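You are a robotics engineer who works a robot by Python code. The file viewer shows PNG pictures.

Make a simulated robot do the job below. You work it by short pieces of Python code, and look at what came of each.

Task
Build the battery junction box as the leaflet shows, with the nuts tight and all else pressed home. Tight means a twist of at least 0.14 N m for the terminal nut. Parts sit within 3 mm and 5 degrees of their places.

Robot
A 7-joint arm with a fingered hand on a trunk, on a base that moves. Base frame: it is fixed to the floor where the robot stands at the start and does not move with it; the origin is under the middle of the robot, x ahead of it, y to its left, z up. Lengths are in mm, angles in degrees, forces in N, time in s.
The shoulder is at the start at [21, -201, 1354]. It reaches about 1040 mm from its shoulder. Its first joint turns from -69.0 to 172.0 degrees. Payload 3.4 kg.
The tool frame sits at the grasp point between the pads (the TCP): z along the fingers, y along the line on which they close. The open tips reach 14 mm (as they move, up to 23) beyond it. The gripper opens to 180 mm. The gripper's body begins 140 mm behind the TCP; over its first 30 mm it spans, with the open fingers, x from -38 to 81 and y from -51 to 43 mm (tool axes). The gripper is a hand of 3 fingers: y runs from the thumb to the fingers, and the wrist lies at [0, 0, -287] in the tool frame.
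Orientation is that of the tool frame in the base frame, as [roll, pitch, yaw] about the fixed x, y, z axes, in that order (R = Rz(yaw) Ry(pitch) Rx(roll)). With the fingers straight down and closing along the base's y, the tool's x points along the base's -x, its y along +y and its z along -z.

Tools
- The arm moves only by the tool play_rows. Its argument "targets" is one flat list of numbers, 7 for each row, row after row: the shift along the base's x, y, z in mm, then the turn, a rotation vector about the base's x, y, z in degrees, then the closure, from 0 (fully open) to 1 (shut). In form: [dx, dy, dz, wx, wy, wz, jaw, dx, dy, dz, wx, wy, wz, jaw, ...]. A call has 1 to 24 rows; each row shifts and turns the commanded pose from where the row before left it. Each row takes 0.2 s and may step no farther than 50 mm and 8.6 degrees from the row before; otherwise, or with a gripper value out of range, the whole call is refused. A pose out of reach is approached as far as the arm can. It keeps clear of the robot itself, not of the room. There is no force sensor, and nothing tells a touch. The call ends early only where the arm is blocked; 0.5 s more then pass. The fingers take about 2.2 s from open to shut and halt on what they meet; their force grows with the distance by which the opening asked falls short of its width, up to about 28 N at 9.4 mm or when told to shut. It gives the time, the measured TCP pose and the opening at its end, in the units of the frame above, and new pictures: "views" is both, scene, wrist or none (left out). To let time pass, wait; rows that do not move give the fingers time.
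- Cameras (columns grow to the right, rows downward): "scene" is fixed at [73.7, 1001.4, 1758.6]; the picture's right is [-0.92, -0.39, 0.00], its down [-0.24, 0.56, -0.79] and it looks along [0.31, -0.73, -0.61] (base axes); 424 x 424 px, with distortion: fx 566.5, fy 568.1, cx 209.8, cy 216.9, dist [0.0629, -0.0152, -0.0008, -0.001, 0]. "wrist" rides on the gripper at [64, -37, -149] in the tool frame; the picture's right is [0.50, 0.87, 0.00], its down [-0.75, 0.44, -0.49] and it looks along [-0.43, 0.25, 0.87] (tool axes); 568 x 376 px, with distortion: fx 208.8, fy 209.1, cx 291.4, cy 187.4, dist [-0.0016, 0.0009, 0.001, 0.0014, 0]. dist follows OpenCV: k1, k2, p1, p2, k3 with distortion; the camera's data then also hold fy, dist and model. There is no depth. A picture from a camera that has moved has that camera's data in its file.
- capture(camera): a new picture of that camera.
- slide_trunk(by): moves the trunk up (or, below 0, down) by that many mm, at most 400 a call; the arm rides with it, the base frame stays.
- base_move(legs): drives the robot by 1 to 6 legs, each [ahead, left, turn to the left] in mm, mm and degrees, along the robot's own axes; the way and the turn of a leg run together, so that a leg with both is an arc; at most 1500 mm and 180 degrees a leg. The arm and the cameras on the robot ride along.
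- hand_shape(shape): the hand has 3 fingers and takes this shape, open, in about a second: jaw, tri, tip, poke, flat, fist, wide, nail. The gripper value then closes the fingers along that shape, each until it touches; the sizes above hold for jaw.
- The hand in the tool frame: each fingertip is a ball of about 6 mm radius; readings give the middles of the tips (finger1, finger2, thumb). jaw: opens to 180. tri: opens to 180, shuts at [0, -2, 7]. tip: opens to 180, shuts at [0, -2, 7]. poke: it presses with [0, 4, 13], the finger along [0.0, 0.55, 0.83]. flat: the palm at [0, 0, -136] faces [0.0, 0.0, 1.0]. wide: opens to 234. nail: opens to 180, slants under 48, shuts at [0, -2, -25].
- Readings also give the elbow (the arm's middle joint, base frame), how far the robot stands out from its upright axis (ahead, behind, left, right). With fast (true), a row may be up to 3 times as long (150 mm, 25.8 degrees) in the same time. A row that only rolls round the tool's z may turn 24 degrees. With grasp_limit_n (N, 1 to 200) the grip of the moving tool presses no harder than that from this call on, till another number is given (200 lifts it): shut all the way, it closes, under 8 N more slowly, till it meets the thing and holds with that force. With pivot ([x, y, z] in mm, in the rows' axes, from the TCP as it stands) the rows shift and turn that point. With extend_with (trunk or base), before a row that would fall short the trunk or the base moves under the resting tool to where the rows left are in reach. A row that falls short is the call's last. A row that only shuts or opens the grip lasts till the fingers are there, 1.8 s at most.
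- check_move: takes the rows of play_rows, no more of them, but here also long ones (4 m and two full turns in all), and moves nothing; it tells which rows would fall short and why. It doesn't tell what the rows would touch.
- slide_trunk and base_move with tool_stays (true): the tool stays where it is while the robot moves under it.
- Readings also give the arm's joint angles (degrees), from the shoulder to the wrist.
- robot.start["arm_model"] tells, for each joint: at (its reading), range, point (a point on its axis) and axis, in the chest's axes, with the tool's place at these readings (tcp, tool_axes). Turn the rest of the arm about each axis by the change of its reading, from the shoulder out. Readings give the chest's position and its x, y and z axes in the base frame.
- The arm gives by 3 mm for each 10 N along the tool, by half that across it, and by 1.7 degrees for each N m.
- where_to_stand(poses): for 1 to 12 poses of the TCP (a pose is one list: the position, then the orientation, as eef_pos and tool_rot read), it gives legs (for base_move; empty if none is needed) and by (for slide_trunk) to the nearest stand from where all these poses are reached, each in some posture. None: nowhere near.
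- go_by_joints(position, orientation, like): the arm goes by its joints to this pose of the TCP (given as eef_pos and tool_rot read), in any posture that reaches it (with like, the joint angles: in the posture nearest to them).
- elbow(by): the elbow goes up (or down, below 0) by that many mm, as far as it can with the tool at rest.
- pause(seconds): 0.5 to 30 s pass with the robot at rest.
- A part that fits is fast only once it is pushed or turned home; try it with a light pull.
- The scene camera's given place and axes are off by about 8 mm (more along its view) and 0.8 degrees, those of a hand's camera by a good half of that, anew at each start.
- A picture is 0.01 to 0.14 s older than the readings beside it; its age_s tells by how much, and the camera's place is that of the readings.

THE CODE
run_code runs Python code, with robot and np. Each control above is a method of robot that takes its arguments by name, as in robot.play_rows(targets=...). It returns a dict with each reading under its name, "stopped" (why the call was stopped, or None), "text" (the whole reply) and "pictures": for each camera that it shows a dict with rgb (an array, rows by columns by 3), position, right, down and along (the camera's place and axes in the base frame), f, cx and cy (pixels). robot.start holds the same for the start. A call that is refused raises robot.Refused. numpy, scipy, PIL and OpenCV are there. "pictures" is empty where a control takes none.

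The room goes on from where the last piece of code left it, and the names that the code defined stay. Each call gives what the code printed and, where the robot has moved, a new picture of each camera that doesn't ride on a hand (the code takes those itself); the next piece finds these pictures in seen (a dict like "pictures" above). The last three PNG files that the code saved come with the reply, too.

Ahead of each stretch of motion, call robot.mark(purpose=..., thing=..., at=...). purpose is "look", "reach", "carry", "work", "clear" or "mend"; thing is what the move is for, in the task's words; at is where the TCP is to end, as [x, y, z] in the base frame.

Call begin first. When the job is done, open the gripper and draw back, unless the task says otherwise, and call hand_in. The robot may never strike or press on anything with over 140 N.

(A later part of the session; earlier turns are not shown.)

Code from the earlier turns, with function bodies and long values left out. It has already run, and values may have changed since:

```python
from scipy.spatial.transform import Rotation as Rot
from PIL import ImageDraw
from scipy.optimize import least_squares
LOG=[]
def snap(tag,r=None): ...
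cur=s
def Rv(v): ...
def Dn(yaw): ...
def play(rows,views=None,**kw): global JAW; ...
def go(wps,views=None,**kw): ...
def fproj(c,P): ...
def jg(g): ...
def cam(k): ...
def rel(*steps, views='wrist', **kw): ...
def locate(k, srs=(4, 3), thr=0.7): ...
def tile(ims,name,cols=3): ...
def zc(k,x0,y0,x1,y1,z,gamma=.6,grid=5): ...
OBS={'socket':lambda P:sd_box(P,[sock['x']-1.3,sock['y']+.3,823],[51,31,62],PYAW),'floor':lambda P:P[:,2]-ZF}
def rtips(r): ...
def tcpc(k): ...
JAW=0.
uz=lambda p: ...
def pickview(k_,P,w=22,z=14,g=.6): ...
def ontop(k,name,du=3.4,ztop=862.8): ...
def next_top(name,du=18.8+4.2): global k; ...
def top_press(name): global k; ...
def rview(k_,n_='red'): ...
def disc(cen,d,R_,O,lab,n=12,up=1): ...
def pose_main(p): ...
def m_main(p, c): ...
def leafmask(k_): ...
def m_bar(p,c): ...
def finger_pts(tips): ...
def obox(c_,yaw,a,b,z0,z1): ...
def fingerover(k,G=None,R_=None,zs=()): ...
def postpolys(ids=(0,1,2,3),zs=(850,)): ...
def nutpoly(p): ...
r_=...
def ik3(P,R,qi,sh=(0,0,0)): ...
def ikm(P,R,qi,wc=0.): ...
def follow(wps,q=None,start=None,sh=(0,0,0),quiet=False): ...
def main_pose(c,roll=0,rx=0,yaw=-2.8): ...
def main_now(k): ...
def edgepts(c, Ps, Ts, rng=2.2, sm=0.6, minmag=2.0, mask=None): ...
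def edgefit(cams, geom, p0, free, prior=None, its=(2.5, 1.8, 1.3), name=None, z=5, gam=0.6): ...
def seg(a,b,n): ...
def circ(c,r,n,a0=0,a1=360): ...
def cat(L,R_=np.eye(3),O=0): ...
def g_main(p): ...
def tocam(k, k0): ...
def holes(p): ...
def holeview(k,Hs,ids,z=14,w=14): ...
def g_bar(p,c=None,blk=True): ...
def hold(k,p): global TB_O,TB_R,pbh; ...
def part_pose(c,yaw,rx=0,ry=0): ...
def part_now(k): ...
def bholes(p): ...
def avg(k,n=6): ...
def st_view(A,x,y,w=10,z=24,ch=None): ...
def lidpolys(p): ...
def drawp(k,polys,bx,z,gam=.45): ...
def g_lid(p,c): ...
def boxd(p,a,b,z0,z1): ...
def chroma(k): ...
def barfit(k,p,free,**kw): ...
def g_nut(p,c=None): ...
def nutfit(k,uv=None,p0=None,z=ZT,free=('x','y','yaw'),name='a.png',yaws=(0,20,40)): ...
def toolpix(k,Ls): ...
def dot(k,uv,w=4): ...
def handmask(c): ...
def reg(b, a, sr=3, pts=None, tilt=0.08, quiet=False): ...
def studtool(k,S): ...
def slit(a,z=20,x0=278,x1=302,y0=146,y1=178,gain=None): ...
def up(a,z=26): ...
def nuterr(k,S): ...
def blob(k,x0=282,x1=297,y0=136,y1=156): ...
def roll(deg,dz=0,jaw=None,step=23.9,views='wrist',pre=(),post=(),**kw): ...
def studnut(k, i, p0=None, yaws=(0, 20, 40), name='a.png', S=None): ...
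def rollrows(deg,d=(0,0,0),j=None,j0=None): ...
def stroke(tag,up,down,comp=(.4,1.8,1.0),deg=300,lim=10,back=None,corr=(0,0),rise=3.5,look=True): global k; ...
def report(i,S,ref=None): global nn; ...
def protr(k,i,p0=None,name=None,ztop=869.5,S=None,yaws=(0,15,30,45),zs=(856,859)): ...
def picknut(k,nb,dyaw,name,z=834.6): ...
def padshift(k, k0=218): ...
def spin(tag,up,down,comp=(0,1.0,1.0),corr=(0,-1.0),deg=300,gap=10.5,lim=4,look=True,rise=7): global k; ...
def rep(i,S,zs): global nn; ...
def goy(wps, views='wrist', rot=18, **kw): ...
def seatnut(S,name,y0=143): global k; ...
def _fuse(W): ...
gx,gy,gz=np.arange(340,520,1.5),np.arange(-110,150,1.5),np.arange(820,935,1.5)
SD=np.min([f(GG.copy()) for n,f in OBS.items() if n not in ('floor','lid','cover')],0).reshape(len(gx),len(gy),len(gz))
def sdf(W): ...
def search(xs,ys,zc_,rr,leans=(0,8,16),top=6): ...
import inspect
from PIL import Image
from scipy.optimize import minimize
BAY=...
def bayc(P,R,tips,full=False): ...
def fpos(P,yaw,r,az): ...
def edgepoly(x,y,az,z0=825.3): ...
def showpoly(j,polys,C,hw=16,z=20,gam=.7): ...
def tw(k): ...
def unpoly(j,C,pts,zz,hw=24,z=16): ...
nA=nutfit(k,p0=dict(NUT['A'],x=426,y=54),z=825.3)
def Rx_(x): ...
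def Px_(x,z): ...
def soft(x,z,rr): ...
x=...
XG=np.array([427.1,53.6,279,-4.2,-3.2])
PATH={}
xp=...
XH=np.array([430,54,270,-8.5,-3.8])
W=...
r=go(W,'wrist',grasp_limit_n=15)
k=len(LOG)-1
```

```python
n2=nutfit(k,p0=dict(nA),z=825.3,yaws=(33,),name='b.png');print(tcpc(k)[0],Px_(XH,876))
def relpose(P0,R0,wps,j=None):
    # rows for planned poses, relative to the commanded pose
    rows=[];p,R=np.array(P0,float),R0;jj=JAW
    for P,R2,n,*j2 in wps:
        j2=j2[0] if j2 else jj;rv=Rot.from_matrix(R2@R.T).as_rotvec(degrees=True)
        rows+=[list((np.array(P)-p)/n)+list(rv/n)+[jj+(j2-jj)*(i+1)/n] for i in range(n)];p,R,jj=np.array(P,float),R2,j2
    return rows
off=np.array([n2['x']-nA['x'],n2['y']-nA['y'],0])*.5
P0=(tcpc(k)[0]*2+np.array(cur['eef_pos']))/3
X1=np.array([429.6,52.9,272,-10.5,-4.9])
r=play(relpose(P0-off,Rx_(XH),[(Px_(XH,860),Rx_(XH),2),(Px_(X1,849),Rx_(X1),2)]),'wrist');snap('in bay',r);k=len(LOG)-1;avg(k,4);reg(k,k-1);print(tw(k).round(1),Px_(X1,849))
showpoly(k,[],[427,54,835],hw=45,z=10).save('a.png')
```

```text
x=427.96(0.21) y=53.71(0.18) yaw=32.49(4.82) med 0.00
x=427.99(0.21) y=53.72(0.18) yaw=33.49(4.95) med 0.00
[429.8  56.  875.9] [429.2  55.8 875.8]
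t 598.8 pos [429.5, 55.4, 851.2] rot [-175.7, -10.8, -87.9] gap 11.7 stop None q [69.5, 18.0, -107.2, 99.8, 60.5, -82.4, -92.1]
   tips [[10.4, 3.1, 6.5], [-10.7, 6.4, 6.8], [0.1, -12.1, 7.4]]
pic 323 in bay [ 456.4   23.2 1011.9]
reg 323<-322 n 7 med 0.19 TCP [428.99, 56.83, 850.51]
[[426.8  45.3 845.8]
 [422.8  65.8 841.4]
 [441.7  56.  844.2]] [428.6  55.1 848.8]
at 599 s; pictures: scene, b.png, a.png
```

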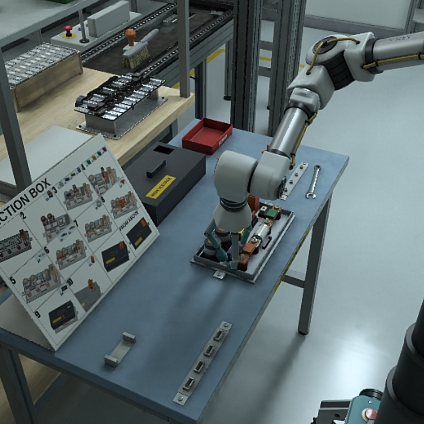

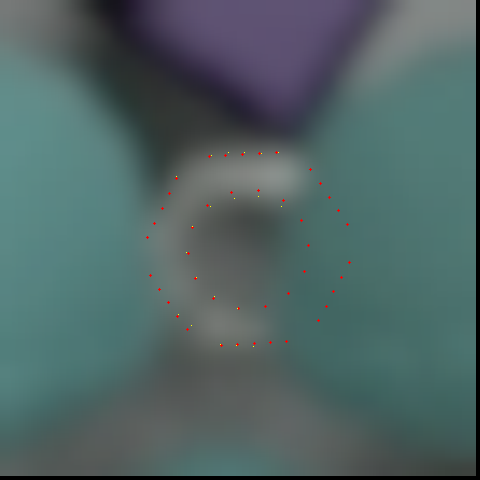

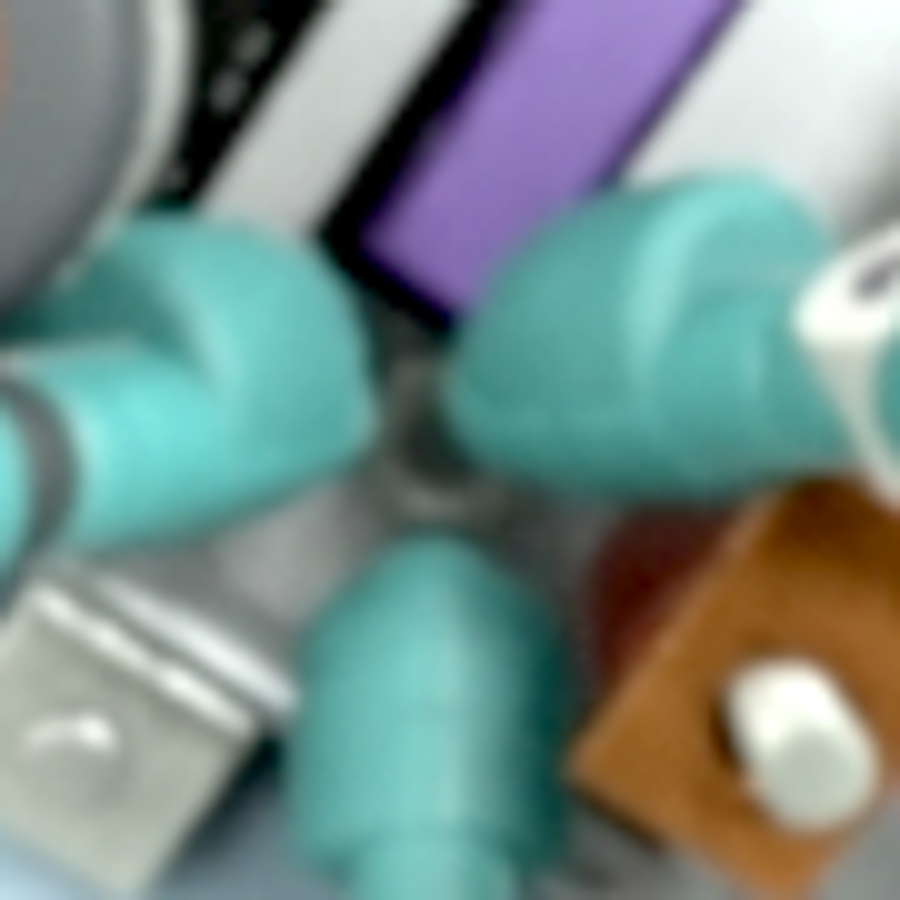

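```python
P,R=tcpc(k);print(bayc(P,R,LOG[k]['tips'],True),bayc(P,R,rtips(11.3),True))
F=finger_pts(LOG[k]['tips']);Wp=F[:,:3]@R.T+P;cj=cam(k)
I=zc(k,225,105,385,225,11,.6,0);d=ImageDraw.Draw(I)
uv=fproj(cj,Wp);dist=(Wp-cj['position'])@cj['along']
for (u,v),dd,f_ in zip(uv,dist,F):
    if f_[2]<-45 or int(round(f_[2]))%4>1: continue
    rad=f_[3]*208.8/dd*11;x,y=(u-224.5)*11,(v-104.5)*11;d.ellipse([x-rad,y-rad,x+rad,y+rad],outline=(255,0,0))
I.save('a.png');zc(k,225,105,385,225,11,.6,0).save('b.png')
```

```text
{'wall': -1.7, 'pur': -3.0, 'bar': 0.4, 'contL': 0.4} {'wall': -1.0, 'pur': -0.5, 'bar': 0.4, 'blk': 1.8, 'contL': 1.1, 'post': 2.7}
at 599 s; pictures: a.png, b.png
```

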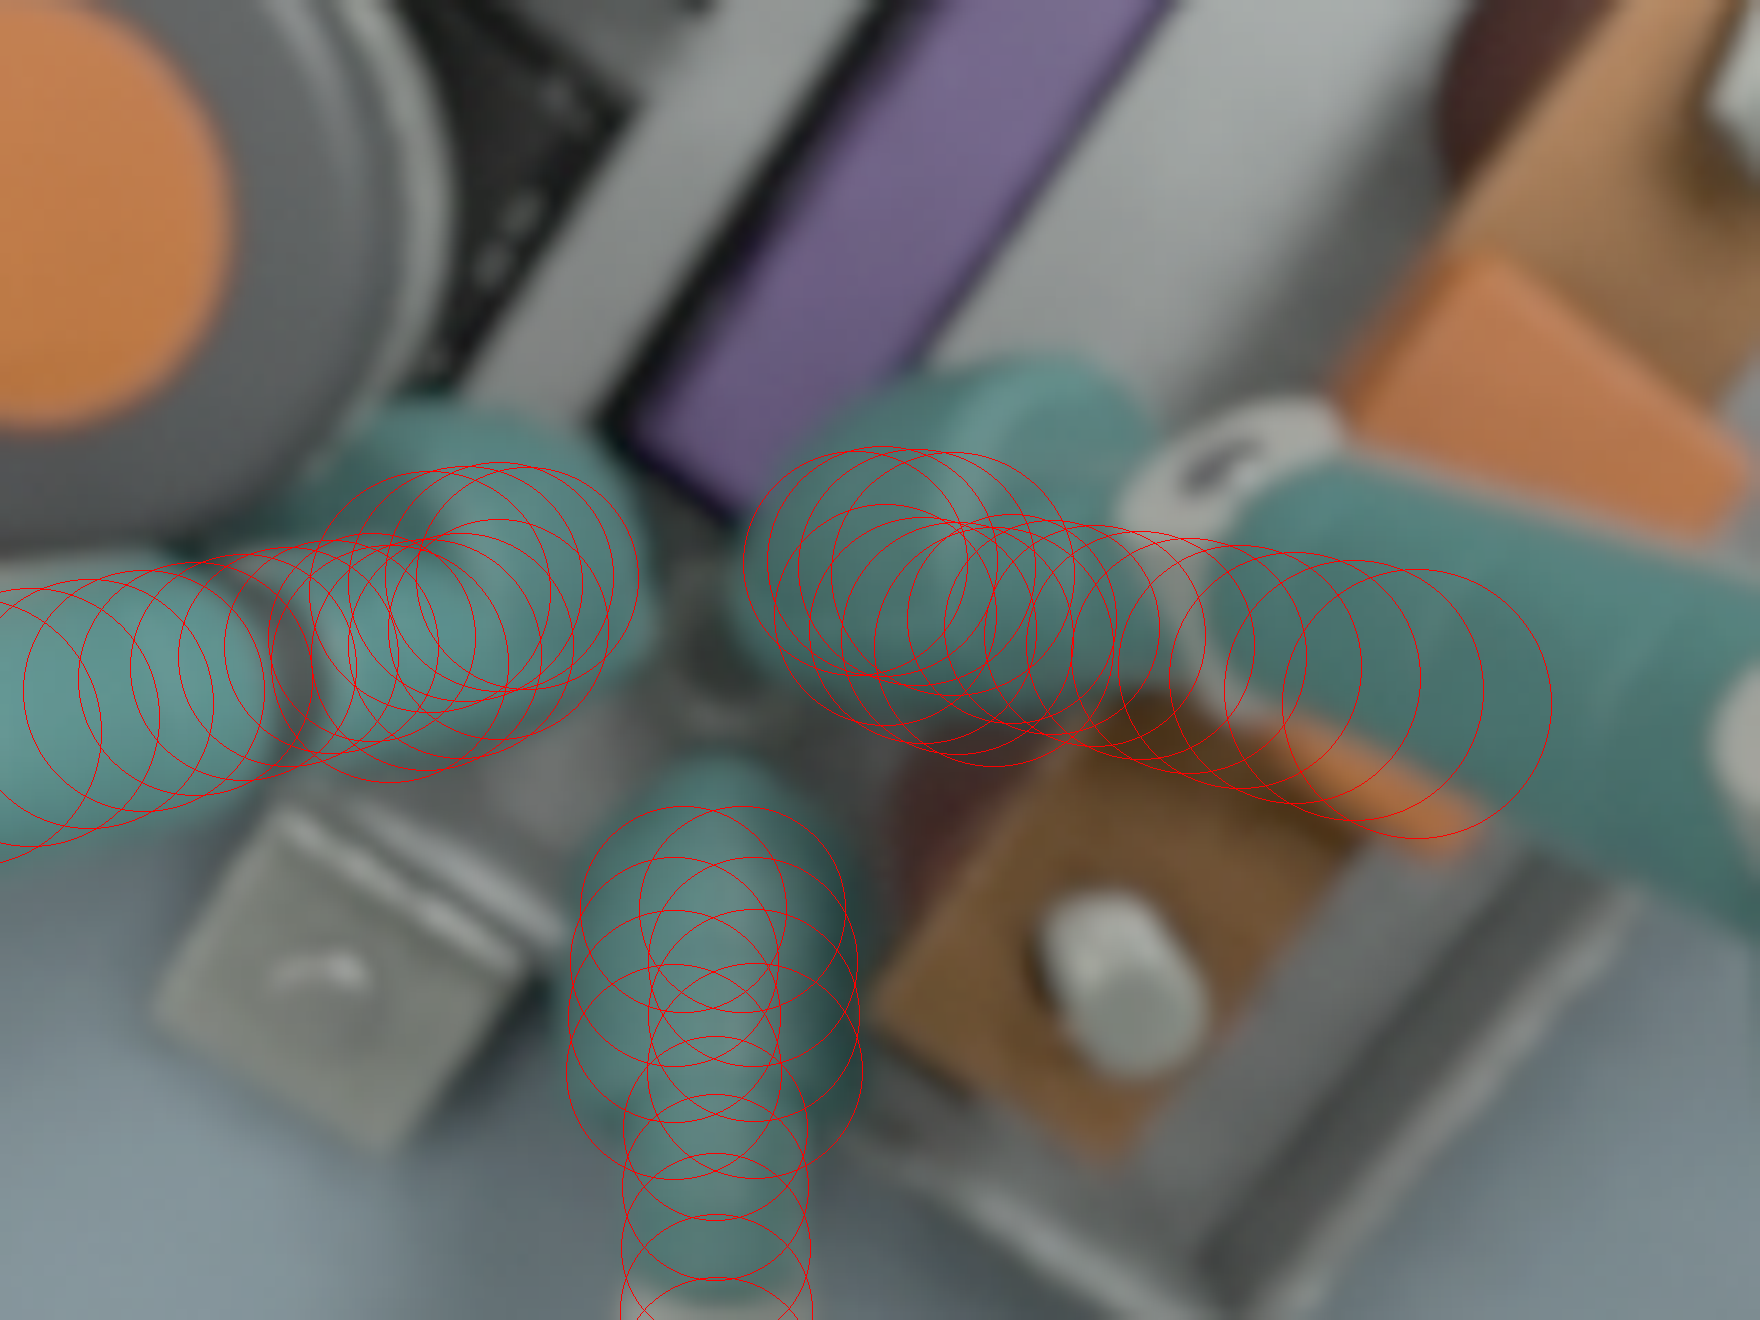

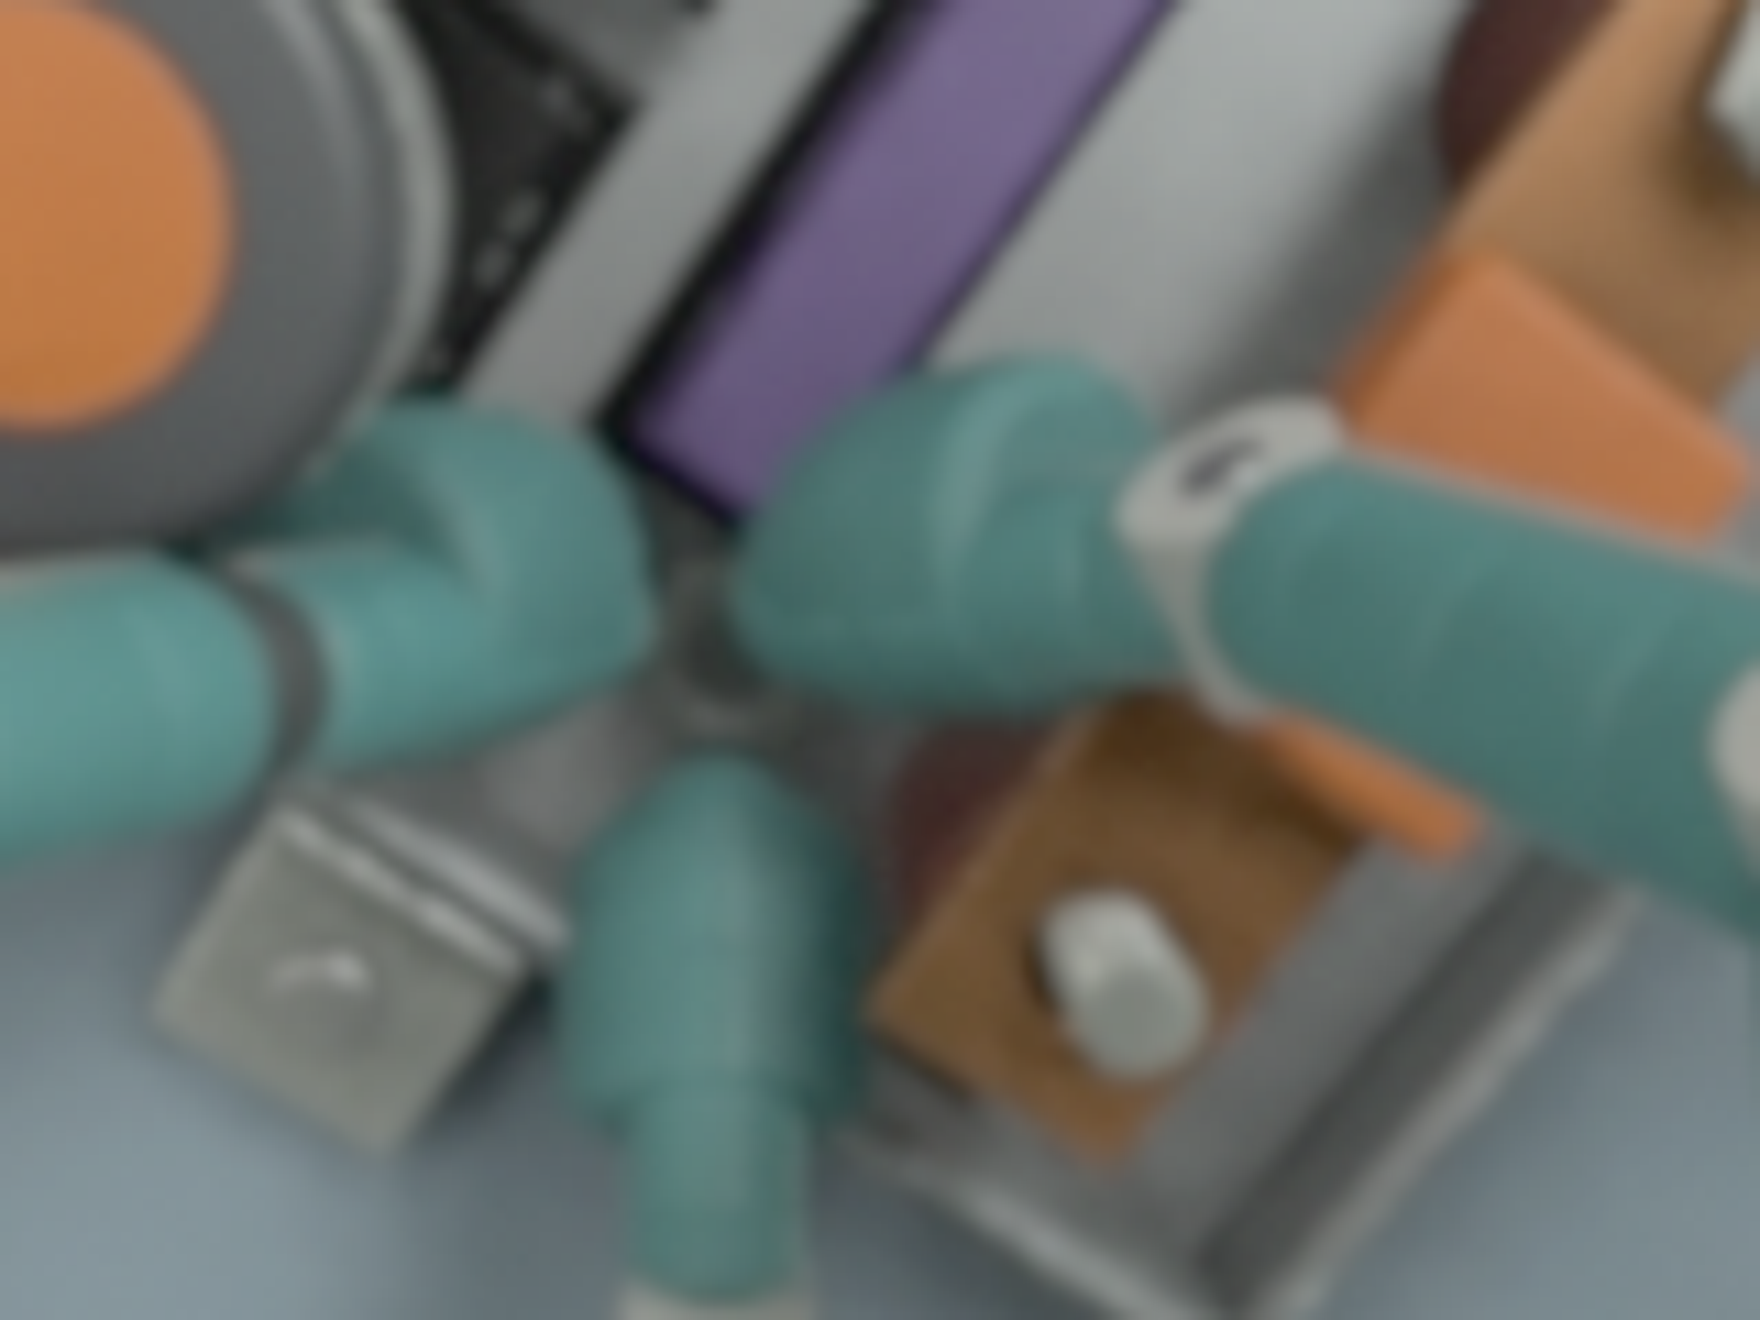

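```python
def toolcam(j):
    c_=dict(cam(j));P,R=tcpc(j)
    for n in('right','down','along'): c_[n]=R.T@np.array(c_[n])
    c_['position']=R.T@(np.array(c_['position'])-P);return c_
tile([zc(307,235,135,345,215,9,.6,5),zc(322,235,125,345,215,9,.6,5)],'a.png',2)
for j in (307,322):
    print(j,LOG[j]['tips'].tolist(),fproj(toolcam(j),LOG[j]['tips']).round(1).tolist())
```

```text
307 [[4.3, 3.3, 6.6], [-4.9, 3.2, 5.8], [-0.7, -7.3, 5.9]] [[296.1, 165.3], [290.2, 174.8], [281.2, 164.6]]
322 [[8.8, 6.3, 7.1], [-9.4, 4.7, 7.0], [0.1, -12.1, 7.4]] [[302.0, 162.2], [288.7, 179.2], [276.1, 160.1]]
at 599 s; pictures: a.png
```

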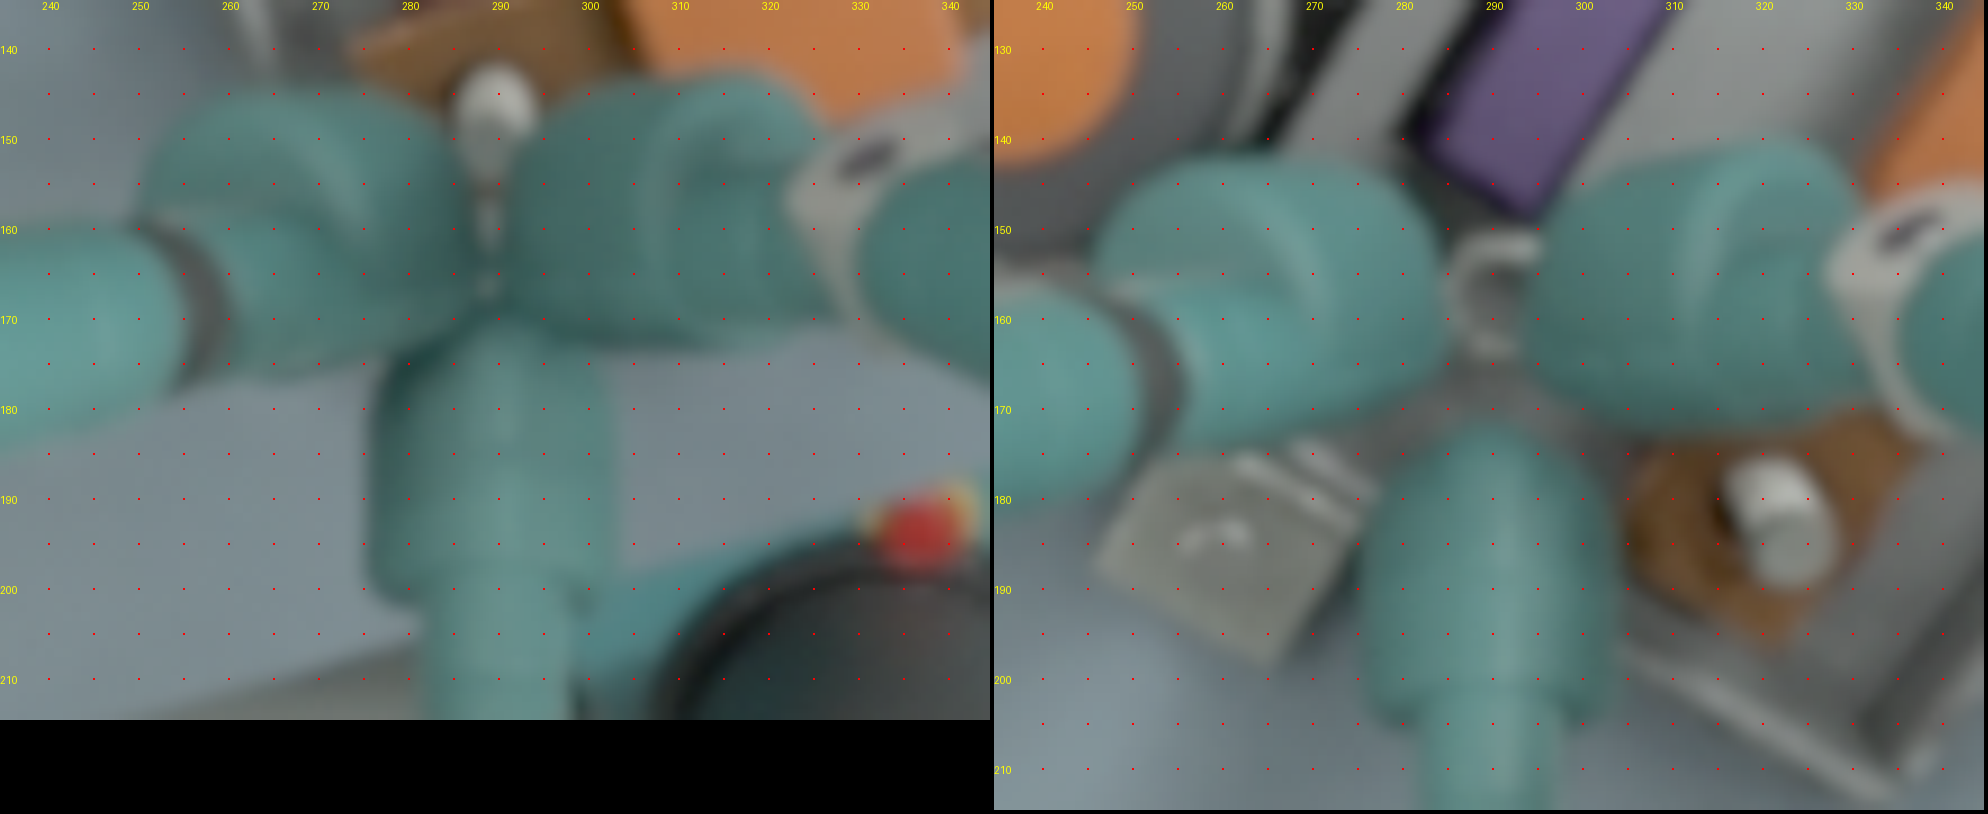

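```python
SIL={2:[(284.5,160),(284,155),(282.5,149.5),(279,145),(273,142.5),(265,141.5),(258,142.3),(252,145.5),(248,150),(245.7,155),(283,166),(277,169.5),(270,172),(262,173.5)],
0:[(294,160),(295,153),(298,148),(303,144),(310,141.8),(316,140.5),(321,140.2),(326,142),(329.5,146),(331,149),(296,167),(301,170.5),(308,172.3),(316,172.5),(324,171.7)],
1:[(289.5,171.5),(285,173),(280,178),(276.5,184),(275.3,190),(276,200),(278,205),(294,173),(299,178),(303,184),(304.3,190),(304,200),(302,205)]}
tc=toolcam(322);DIRS=np.array([[np.cos(t),np.sin(t)] for t in np.radians(np.arange(0,360,4))])
def padS(x):
    # (outward, up, sideways, radius)
    return np.array([[x[0],x[1],0,x[2]],[x[3],x[4],0,x[5]],[x[6],x[7],x[8],x[9]],[x[6],x[7],-x[8],x[9]],[x[10],x[11],x[12],x[13]],[x[10],x[11],-x[12],x[13]]])
def padW(S,t,i):
    a=np.radians((30,150,270)[i]);e=np.array([np.cos(a),np.sin(a),0]);n=np.array([-e[1],e[0],0]);return t+S[:,:1]*e+S[:,1:2]*np.array([0,0,-1.])+S[:,2:3]*n
x0=np.array([0,0,6, 10,19,5, 7,4,3.5,7, 14,13,4,6.5]+[0]*9,float);T0=rtips(11.2)
def res(x):
    S=padS(x);out=[]
    for i,q in SIL.items():
        Wp=padW(S,(T0[i]+LOG[322]['tips'][i])/2+x[14+3*i:17+3*i],i);uv=fproj(tc,Wp);rad=S[:,3]*208.9/((Wp-tc['position'])@tc['along'])
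        h=(uv@DIRS.T+rad[:,None]).max(0);out+=list((np.array(q)@DIRS.T-h).max(1)/.4)
    return np.r_[out,(x[:14]-x0[:14])/np.array([1,1,.7,4,3,2,4,4,3,2,4,3,3,2]),x[14:]/.6]
r=least_squares(res,x0,loss='soft_l1');PS=padS(r.x);print(PS.round(1),r.x[14:].round(1),np.abs(r.fun[:42]).mean()*.4)
I=zc(322,235,125,345,215,14,.6,0);d=ImageDraw.Draw(I)
for i in range(3):
    Wp=padW(PS,(T0[i]+LOG[322]['tips'][i])/2+r.x[14+3*i:17+3*i],i);uv=fproj(tc,Wp);rad=PS[:,3]*208.9/((Wp-tc['position'])@tc['along'])*14
    for (u,v),q in zip(uv,rad): x,y=(u-234.5)*14,(v-124.5)*14;d.ellipse([x-q,y-q,x+q,y+q],outline=(255,0,0))
I.save('a.png')
```

```text
[[-0.2 -0.   0.   6.3]
 [10.  19.   0.   5. ]
 [ 6.5  2.2  3.2  8.9]
 [ 6.5  2.2 -3.2  8.9]
 [13.4  7.8  1.4 10.4]
 [13.4  7.8 -1.4 10.4]] [ 0.8 -0.3 -0.5  0.3  0.5  0.4 -0.   0.5  0.2] 0.3732059051038468
at 599 s; pictures: a.png
```

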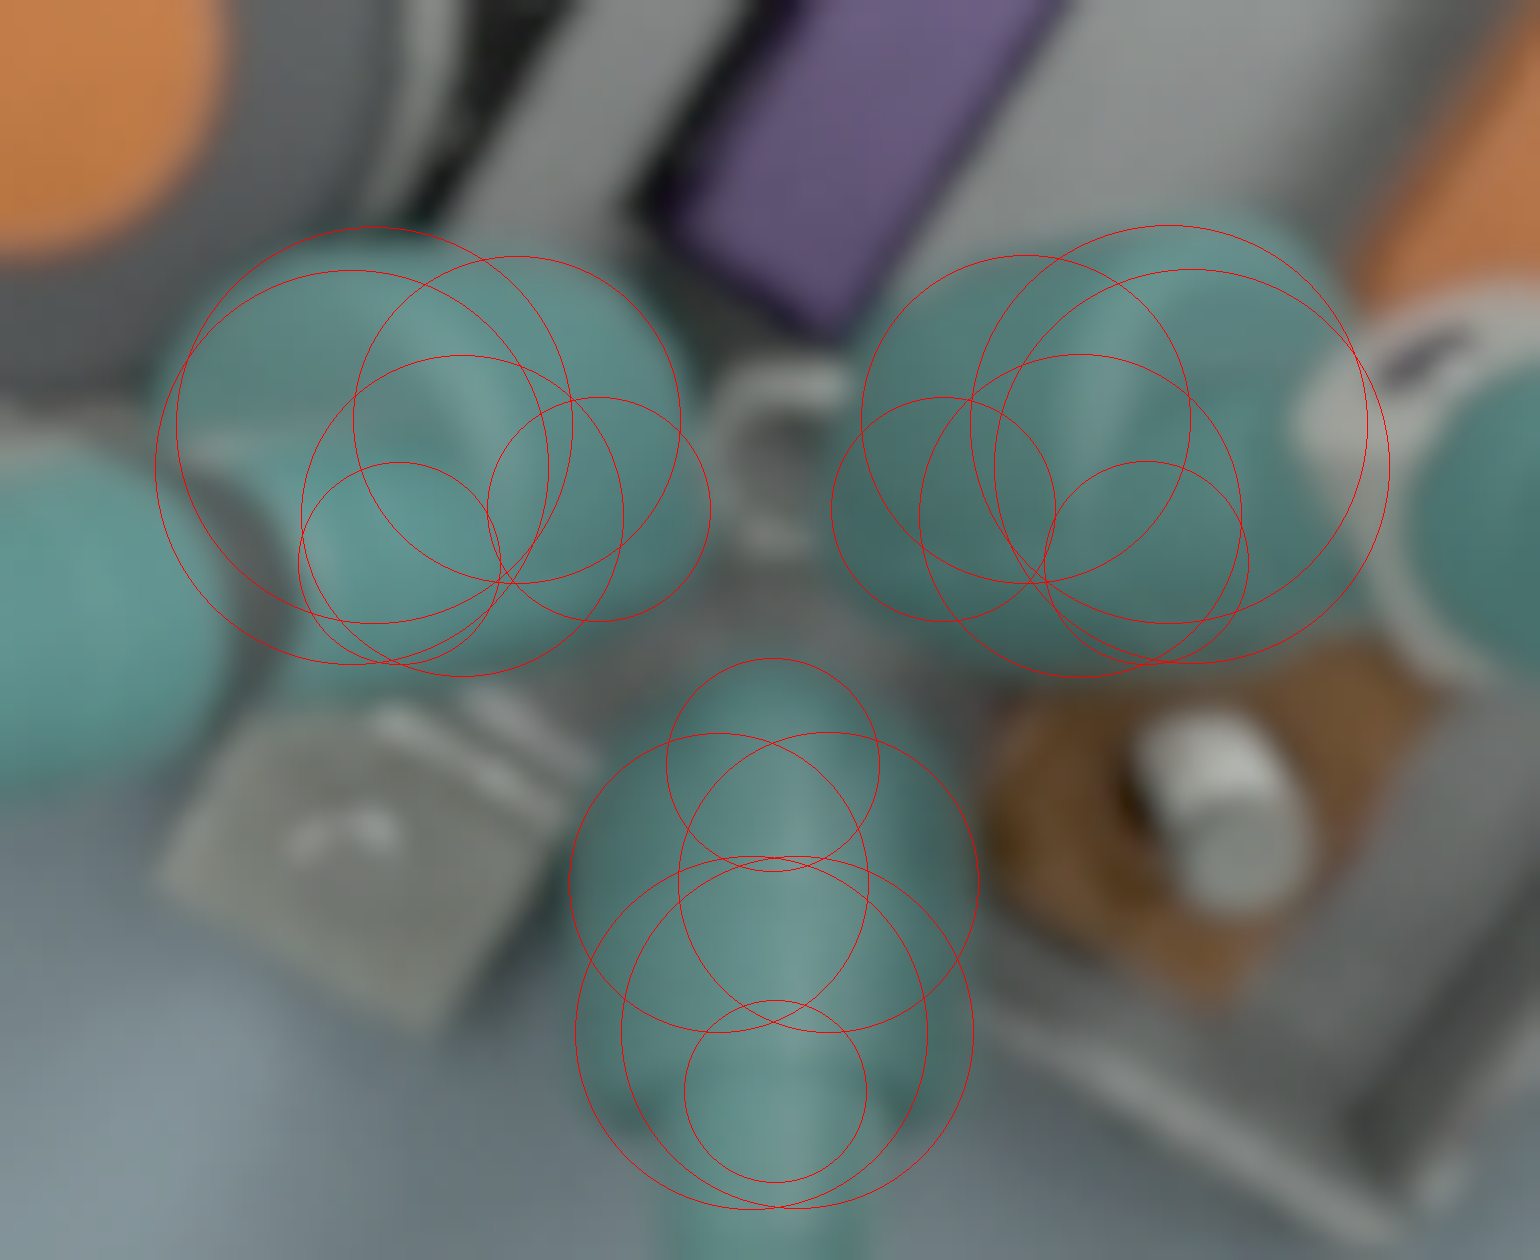

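```python
r=rel((0,0,5,0,None,1),(-2.0,-.4,0,0,None,1));snap('eased',r);k=len(LOG)-1;avg(k,2);reg(k,k-1);print(tw(k).round(1))
r=rel((0,0,-6,0,None,2));snap('down again',r);k=len(LOG)-1;avg(k,2);reg(k,k-1);print(tw(k).round(1))
tile([zc(j,235,115,365,225,7,.6,0) for j in (k-1,k)],'a.png',2)
```

```text
t 599.7 pos [428.1, 55.0, 852.6] rot [-175.6, -10.7, -87.9] gap 10.7 stop None q [69.7, 18.4, -107.0, 100.7, 60.4, -82.6, -91.9]
   tips [[9.7, 4.5, 6.9], [-10.7, 6.4, 6.8], [0.1, -12.1, 7.4]]
pic 324 eased [ 454.7   22.2 1014.5]
reg 324<-323 n 10 med 0.13 TCP [428.1, 55.9, 853.51]
[[424.6  44.9 848.2]
 [421.9  64.9 844.4]
 [440.8  55.1 847.2]]
t 600.7 pos [428.9, 55.1, 850.9] rot [-175.6, -11.0, -87.8] gap 12.1 stop None q [70.3, 18.1, -107.9, 100.2, 60.9, -82.0, -91.8]
   tips [[10.8, 5.1, 6.8], [-10.7, 6.4, 6.8], [0.1, -12.1, 7.4]]
pic 325 down again [ 455.7   22.5 1012.4]
reg 325<-324 n 9 med 0.08 TCP [429.43, 55.76, 850.84]
[[425.4  43.6 845.8]
 [423.2  64.7 841.7]
 [442.1  55.  844.6]]
at 601 s; pictures: scene, a.png
```

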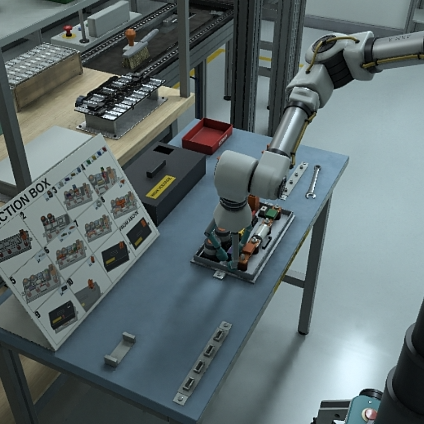

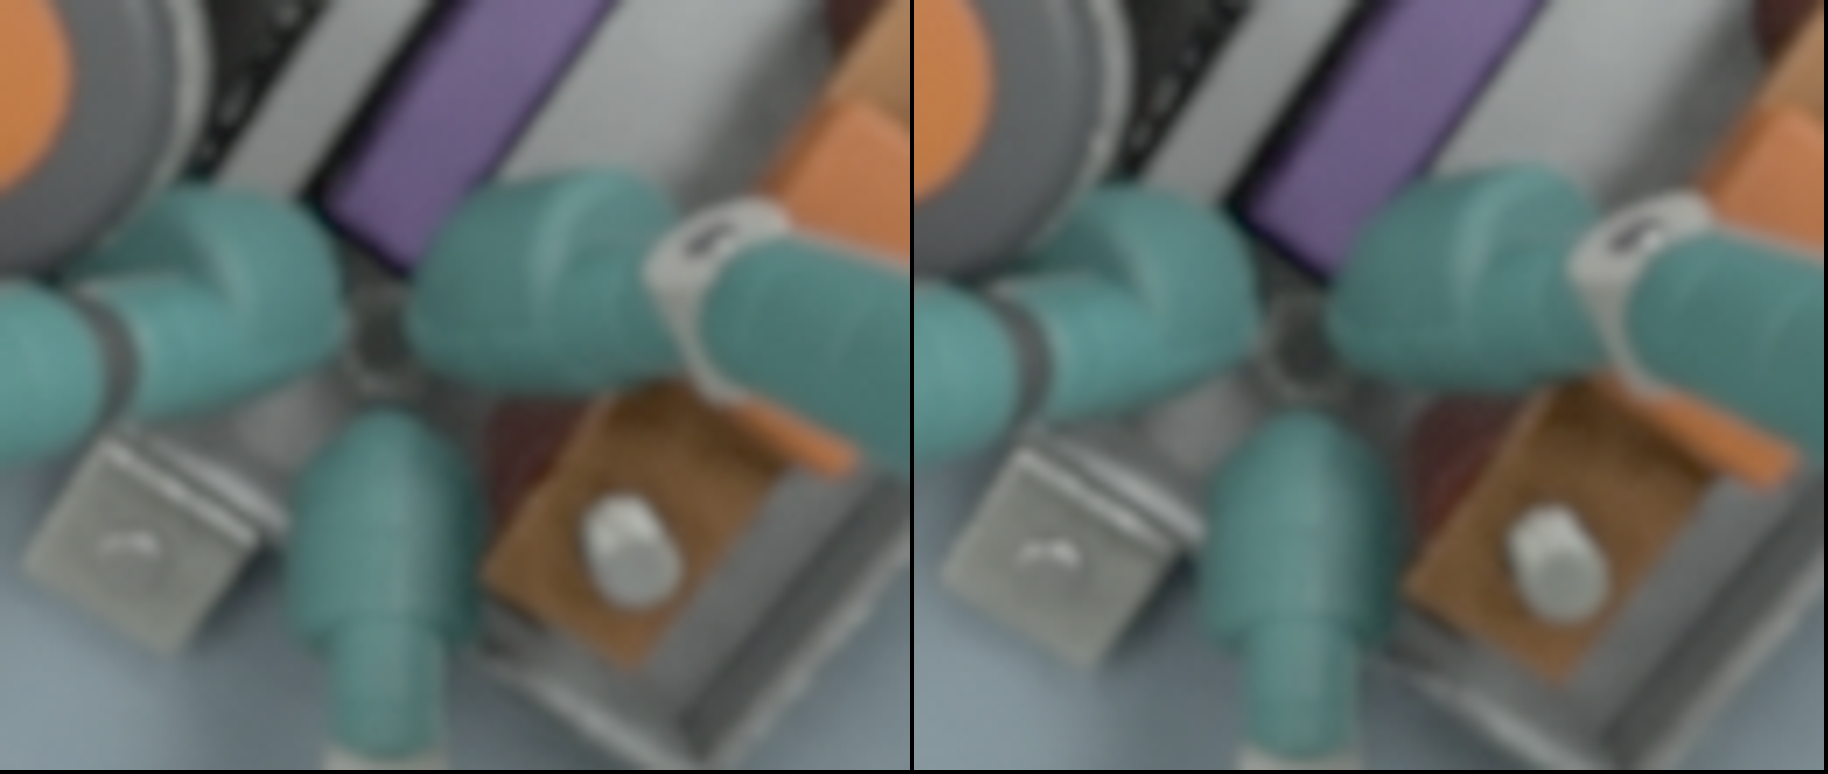

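```python
def mkpad(S):
    out=[]
    for a in np.linspace(0,1,5):
        for sg in (0,1):
            lo,hi=S[2+sg],S[4+sg];out.append(lo+(hi-lo)*a)
    for a in (0,.5): out+=[S[0]+(S[2]-S[0])*a,S[0]+(S[3]-S[0])*a]
    for a in (.33,.66,1): out.append(S[0]+(S[1]-S[0])*a)
    return np.array(out)
PADP=mkpad(PS)
def finger_pts2(tips,pad=None,idx=False):
    pad=PADP if pad is None else pad;out=[];ii=[]
    for i,(t,a) in enumerate(zip(tips,(30,150,270))):
        e=np.array([np.cos(np.radians(a)),np.sin(np.radians(a)),0]);n=np.array([-e[1],e[0],0]);t=np.array(t,float);r=t@e
        sl=np.interp(r,[5,22,34,60],[.58,.49,.41,.2]);th=np.arctan(.547)-np.arctan(sl)
        E=pad[:,0]*np.cos(th)-pad[:,1]*np.sin(th);U_=pad[:,0]*np.sin(th)+pad[:,1]*np.cos(th)
        s_=np.arange(18,70,3.);E=np.r_[E,2.7+sl*s_];U_=np.r_[U_,s_+.5];N=np.r_[pad[:,2],0*s_];rad=np.r_[pad[:,3],6.5+0*s_]
        out.append(np.c_[t+E[:,None]*e+N[:,None]*n-U_[:,None]*np.array([0,0,1.]),rad]);ii+=[i]*len(E)
    return (np.concatenate(out),np.array(ii)) if idx else np.concatenate(out)
BAY['near']=OBS['wN']
def bay2(P,R,tips,pad=None,thr=2):
    F,ii=finger_pts2(tips,pad,True);W=F[:,:3]@R.T+P;o={}
    for n,f in BAY.items():
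        d=f(W.copy())-F[:,3]
        for i in range(3):
            if d[ii==i].min()<thr: o['%s%d'%(n,i)]=round(float(d[ii==i].min()),1)
    return o
for j in (309,310,312,314,318,319,320,323,324,325):
    P,R=tcpc(j);print(j,LOG[j]['tag'],bay2(P,R,LOG[j]['tips']))
print(OBS['blk12'].__closure__ and [c_.cell_contents for c_ in OBS['blk12'].__closure__][1:])
```

```text
309 in channel {'pur0': 0.6, 'bar0': 0.1, 'blk0': 0.2}
310 pushed {'pur0': -0.0, 'purp0': -0.2, 'bar0': 1.6}
312 dragged {'pur0': -3.3}
314 dragged 2 {'pur0': -3.4}
318 pull rest {'pur2': -0.3}
319 thumb in bore {'post2': 0.5}
320 drawn {'pur2': -2.5}
323 in bay {'wall1': -6.4, 'pur0': -4.0, 'pur2': 2.0, 'bar0': 0.0, 'bar1': 2.0, 'blk0': 0.3, 'contL2': -2.4}
324 eased {'wall1': -3.3, 'pur0': -1.1, 'pur2': 1.1, 'bar0': -1.9, 'bar1': -0.9, 'blk0': -2.0, 'contL2': -1.9, 'post1': 1.6}
325 down again {'wall1': -5.7, 'pur0': -2.6, 'pur2': 1.3, 'bar0': -1.3, 'bar1': 1.2, 'blk0': -1.2, 'contL2': -3.2}
[22, 32, array([396.3,  18.8]), 855, 866]
at 601 s; pictures: none, as the robot has not moved
```

```python
POSES=[(tcpc(j),LOG[j]['tips']) for j in (309,310,312,314,318,319,320,323,324,325)]
def res2(x):
    pad=mkpad(padS(x));o=[]
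    for (P,R),t in POSES:
        F=finger_pts2(t,pad);W=F[:,:3]@R.T+P
        for n in ('wall','pur','purp','bar','blk','contL','post'): o.append(min(0,(BAY[n](W.copy())-F[:,3]).min()+.8)/.4)
    return np.r_[res(x),o]
r2=least_squares(res2,r_.x if 0 else np.r_[0,0,6,10,19,5,6,5,2.5,8,14,13,2,9,np.zeros(9)],loss='soft_l1');PS2=padS(r2.x);print(PS2.round(1),np.abs(r2.fun[:42]).mean()*.4)
PADP=mkpad(PS2)
for j in (309,310,312,314,318,319,320,323,324,325):
    P,R=tcpc(j);print(j,LOG[j]['tag'],bay2(P,R,LOG[j]['tips']))
I=zc(322,235,125,345,215,14,.6,0);d=ImageDraw.Draw(I)
for i in range(3):
    Wp=padW(PS2,(T0[i]+LOG[322]['tips'][i])/2+r2.x[14+3*i:17+3*i],i);uv=fproj(tc,Wp);rad=PS2[:,3]*208.9/((Wp-tc['position'])@tc['along'])*14
    for (u,v),q in zip(uv,rad): x,y=(u-234.5)*14,(v-124.5)*14;d.ellipse([x-q,y-q,x+q,y+q],outline=(255,0,0))
I.save('a.png')
```

```text
[[-0.7  4.   0.   6.2]
 [10.  19.   0.   5. ]
 [ 5.   6.6  4.4  7.3]
 [ 5.   6.6 -4.4  7.3]
 [11.7 12.5  0.6 10.8]
 [11.7 12.5 -0.6 10.8]] 0.38007340361798747
309 in channel {'bar0': 1.4, 'blk0': 0.7}
310 pushed {'pur0': 0.2, 'bar0': -0.2, 'blk0': 1.2}
312 dragged {'pur0': 1.3}
314 dragged 2 {'pur0': 1.2}
318 pull rest {'pur2': 0.5}
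319 thumb in bore {'post2': -0.8}
320 drawn {'pur2': -1.7}
323 in bay {'wall1': -1.1, 'pur0': -1.4, 'bar0': 1.4, 'bar1': -0.3, 'blk0': 1.3, 'contL2': -0.3}
324 eased {'pur0': 1.8, 'bar0': 0.5, 'bar1': -2.3, 'blk0': -0.9, 'contL2': 0.2}
325 down again {'wall1': -0.6, 'pur0': -0.2, 'bar0': 0.1, 'bar1': -0.8, 'blk0': -0.4, 'contL2': -1.0}
at 601 s; pictures: a.png
```

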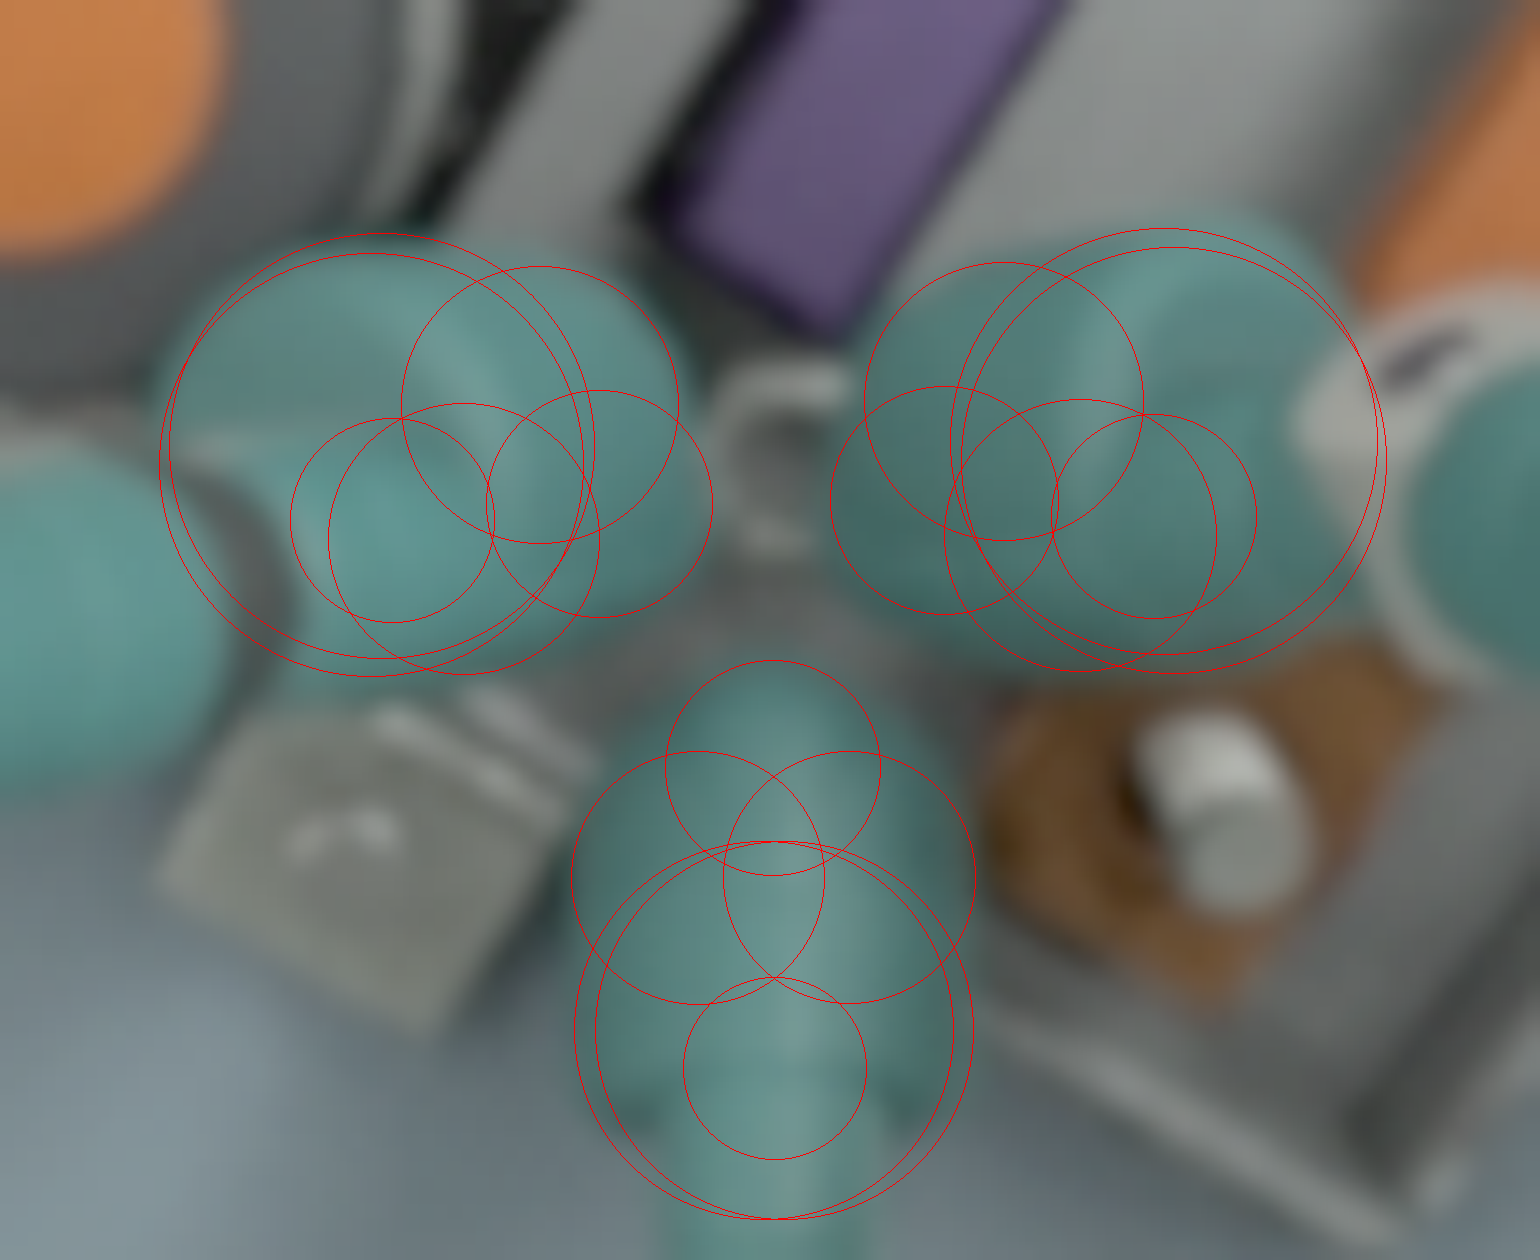

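```python
PS3=PS2.copy();PS3[0]=[0,0,0,6.3];PADP=mkpad(PS3)
def dall(x,z,rr,ob=BAY):
    F=finger_pts2(rtips(rr));W=F[:,:3]@Rx_(x).T+Px_(x,z);return np.array([(f(W.copy())-F[:,3]).min() for f in ob.values()])
for z,rr in [(843.5,9.5),(843.5,7),(846.5,6.3),(849,10.5)]:
    best=[]
    for y0,l in [(276,(-4,-3)),(286,(0,0)),(268,(-8,0)),(296,(0,-5))]:
        r=minimize(lambda x:np.sum(np.maximum(0,.3-dall(x,z,rr))**2)+.03*(x[3]**2+x[4]**2),[427,55,y0,*l],method='Powell');best.append((r.fun,r.x))
    x=min(best,key=lambda t:t[0])[1];print(z,rr,x.round(1),bay2(Px_(x,z),Rx_(x),rtips(rr),thr=.5))
print(gx[[0,-1]],gy[[0,-1]],gz[[0,-1]])
I=Image.fromarray(np.clip(SD[:,:,int((829-gz[0])/1.5)]*15+60,0,255).astype('u1')[::-1,::-1]);I=I.resize((I.width*6,I.height*6));I.save('a.png')
```

```text
843.5 9.5 [425.6  64.7 281.7   9.    1. ] {'wall1': -3.3, 'wall2': -0.5, 'pur0': -0.3, 'bar1': -0.9, 'contL2': -0.1, 'post0': -0.0}
843.5 7 [ 429.6 1423.8  296.    -0.     0. ] {}
846.5 6.3 [427.5  62.4 274.7   4.7  -0.4] {'wall1': -0.6, 'pur0': -0.4, 'bar0': -0.3, 'bar1': -0.3, 'contL2': 0.2, 'post0': 0.1}
849 10.5 [426.3 267.4 296.   -0.    0. ] {}
[340.  518.5] [-110.   149.5] [820. 934.]
at 601 s; pictures: a.png
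```

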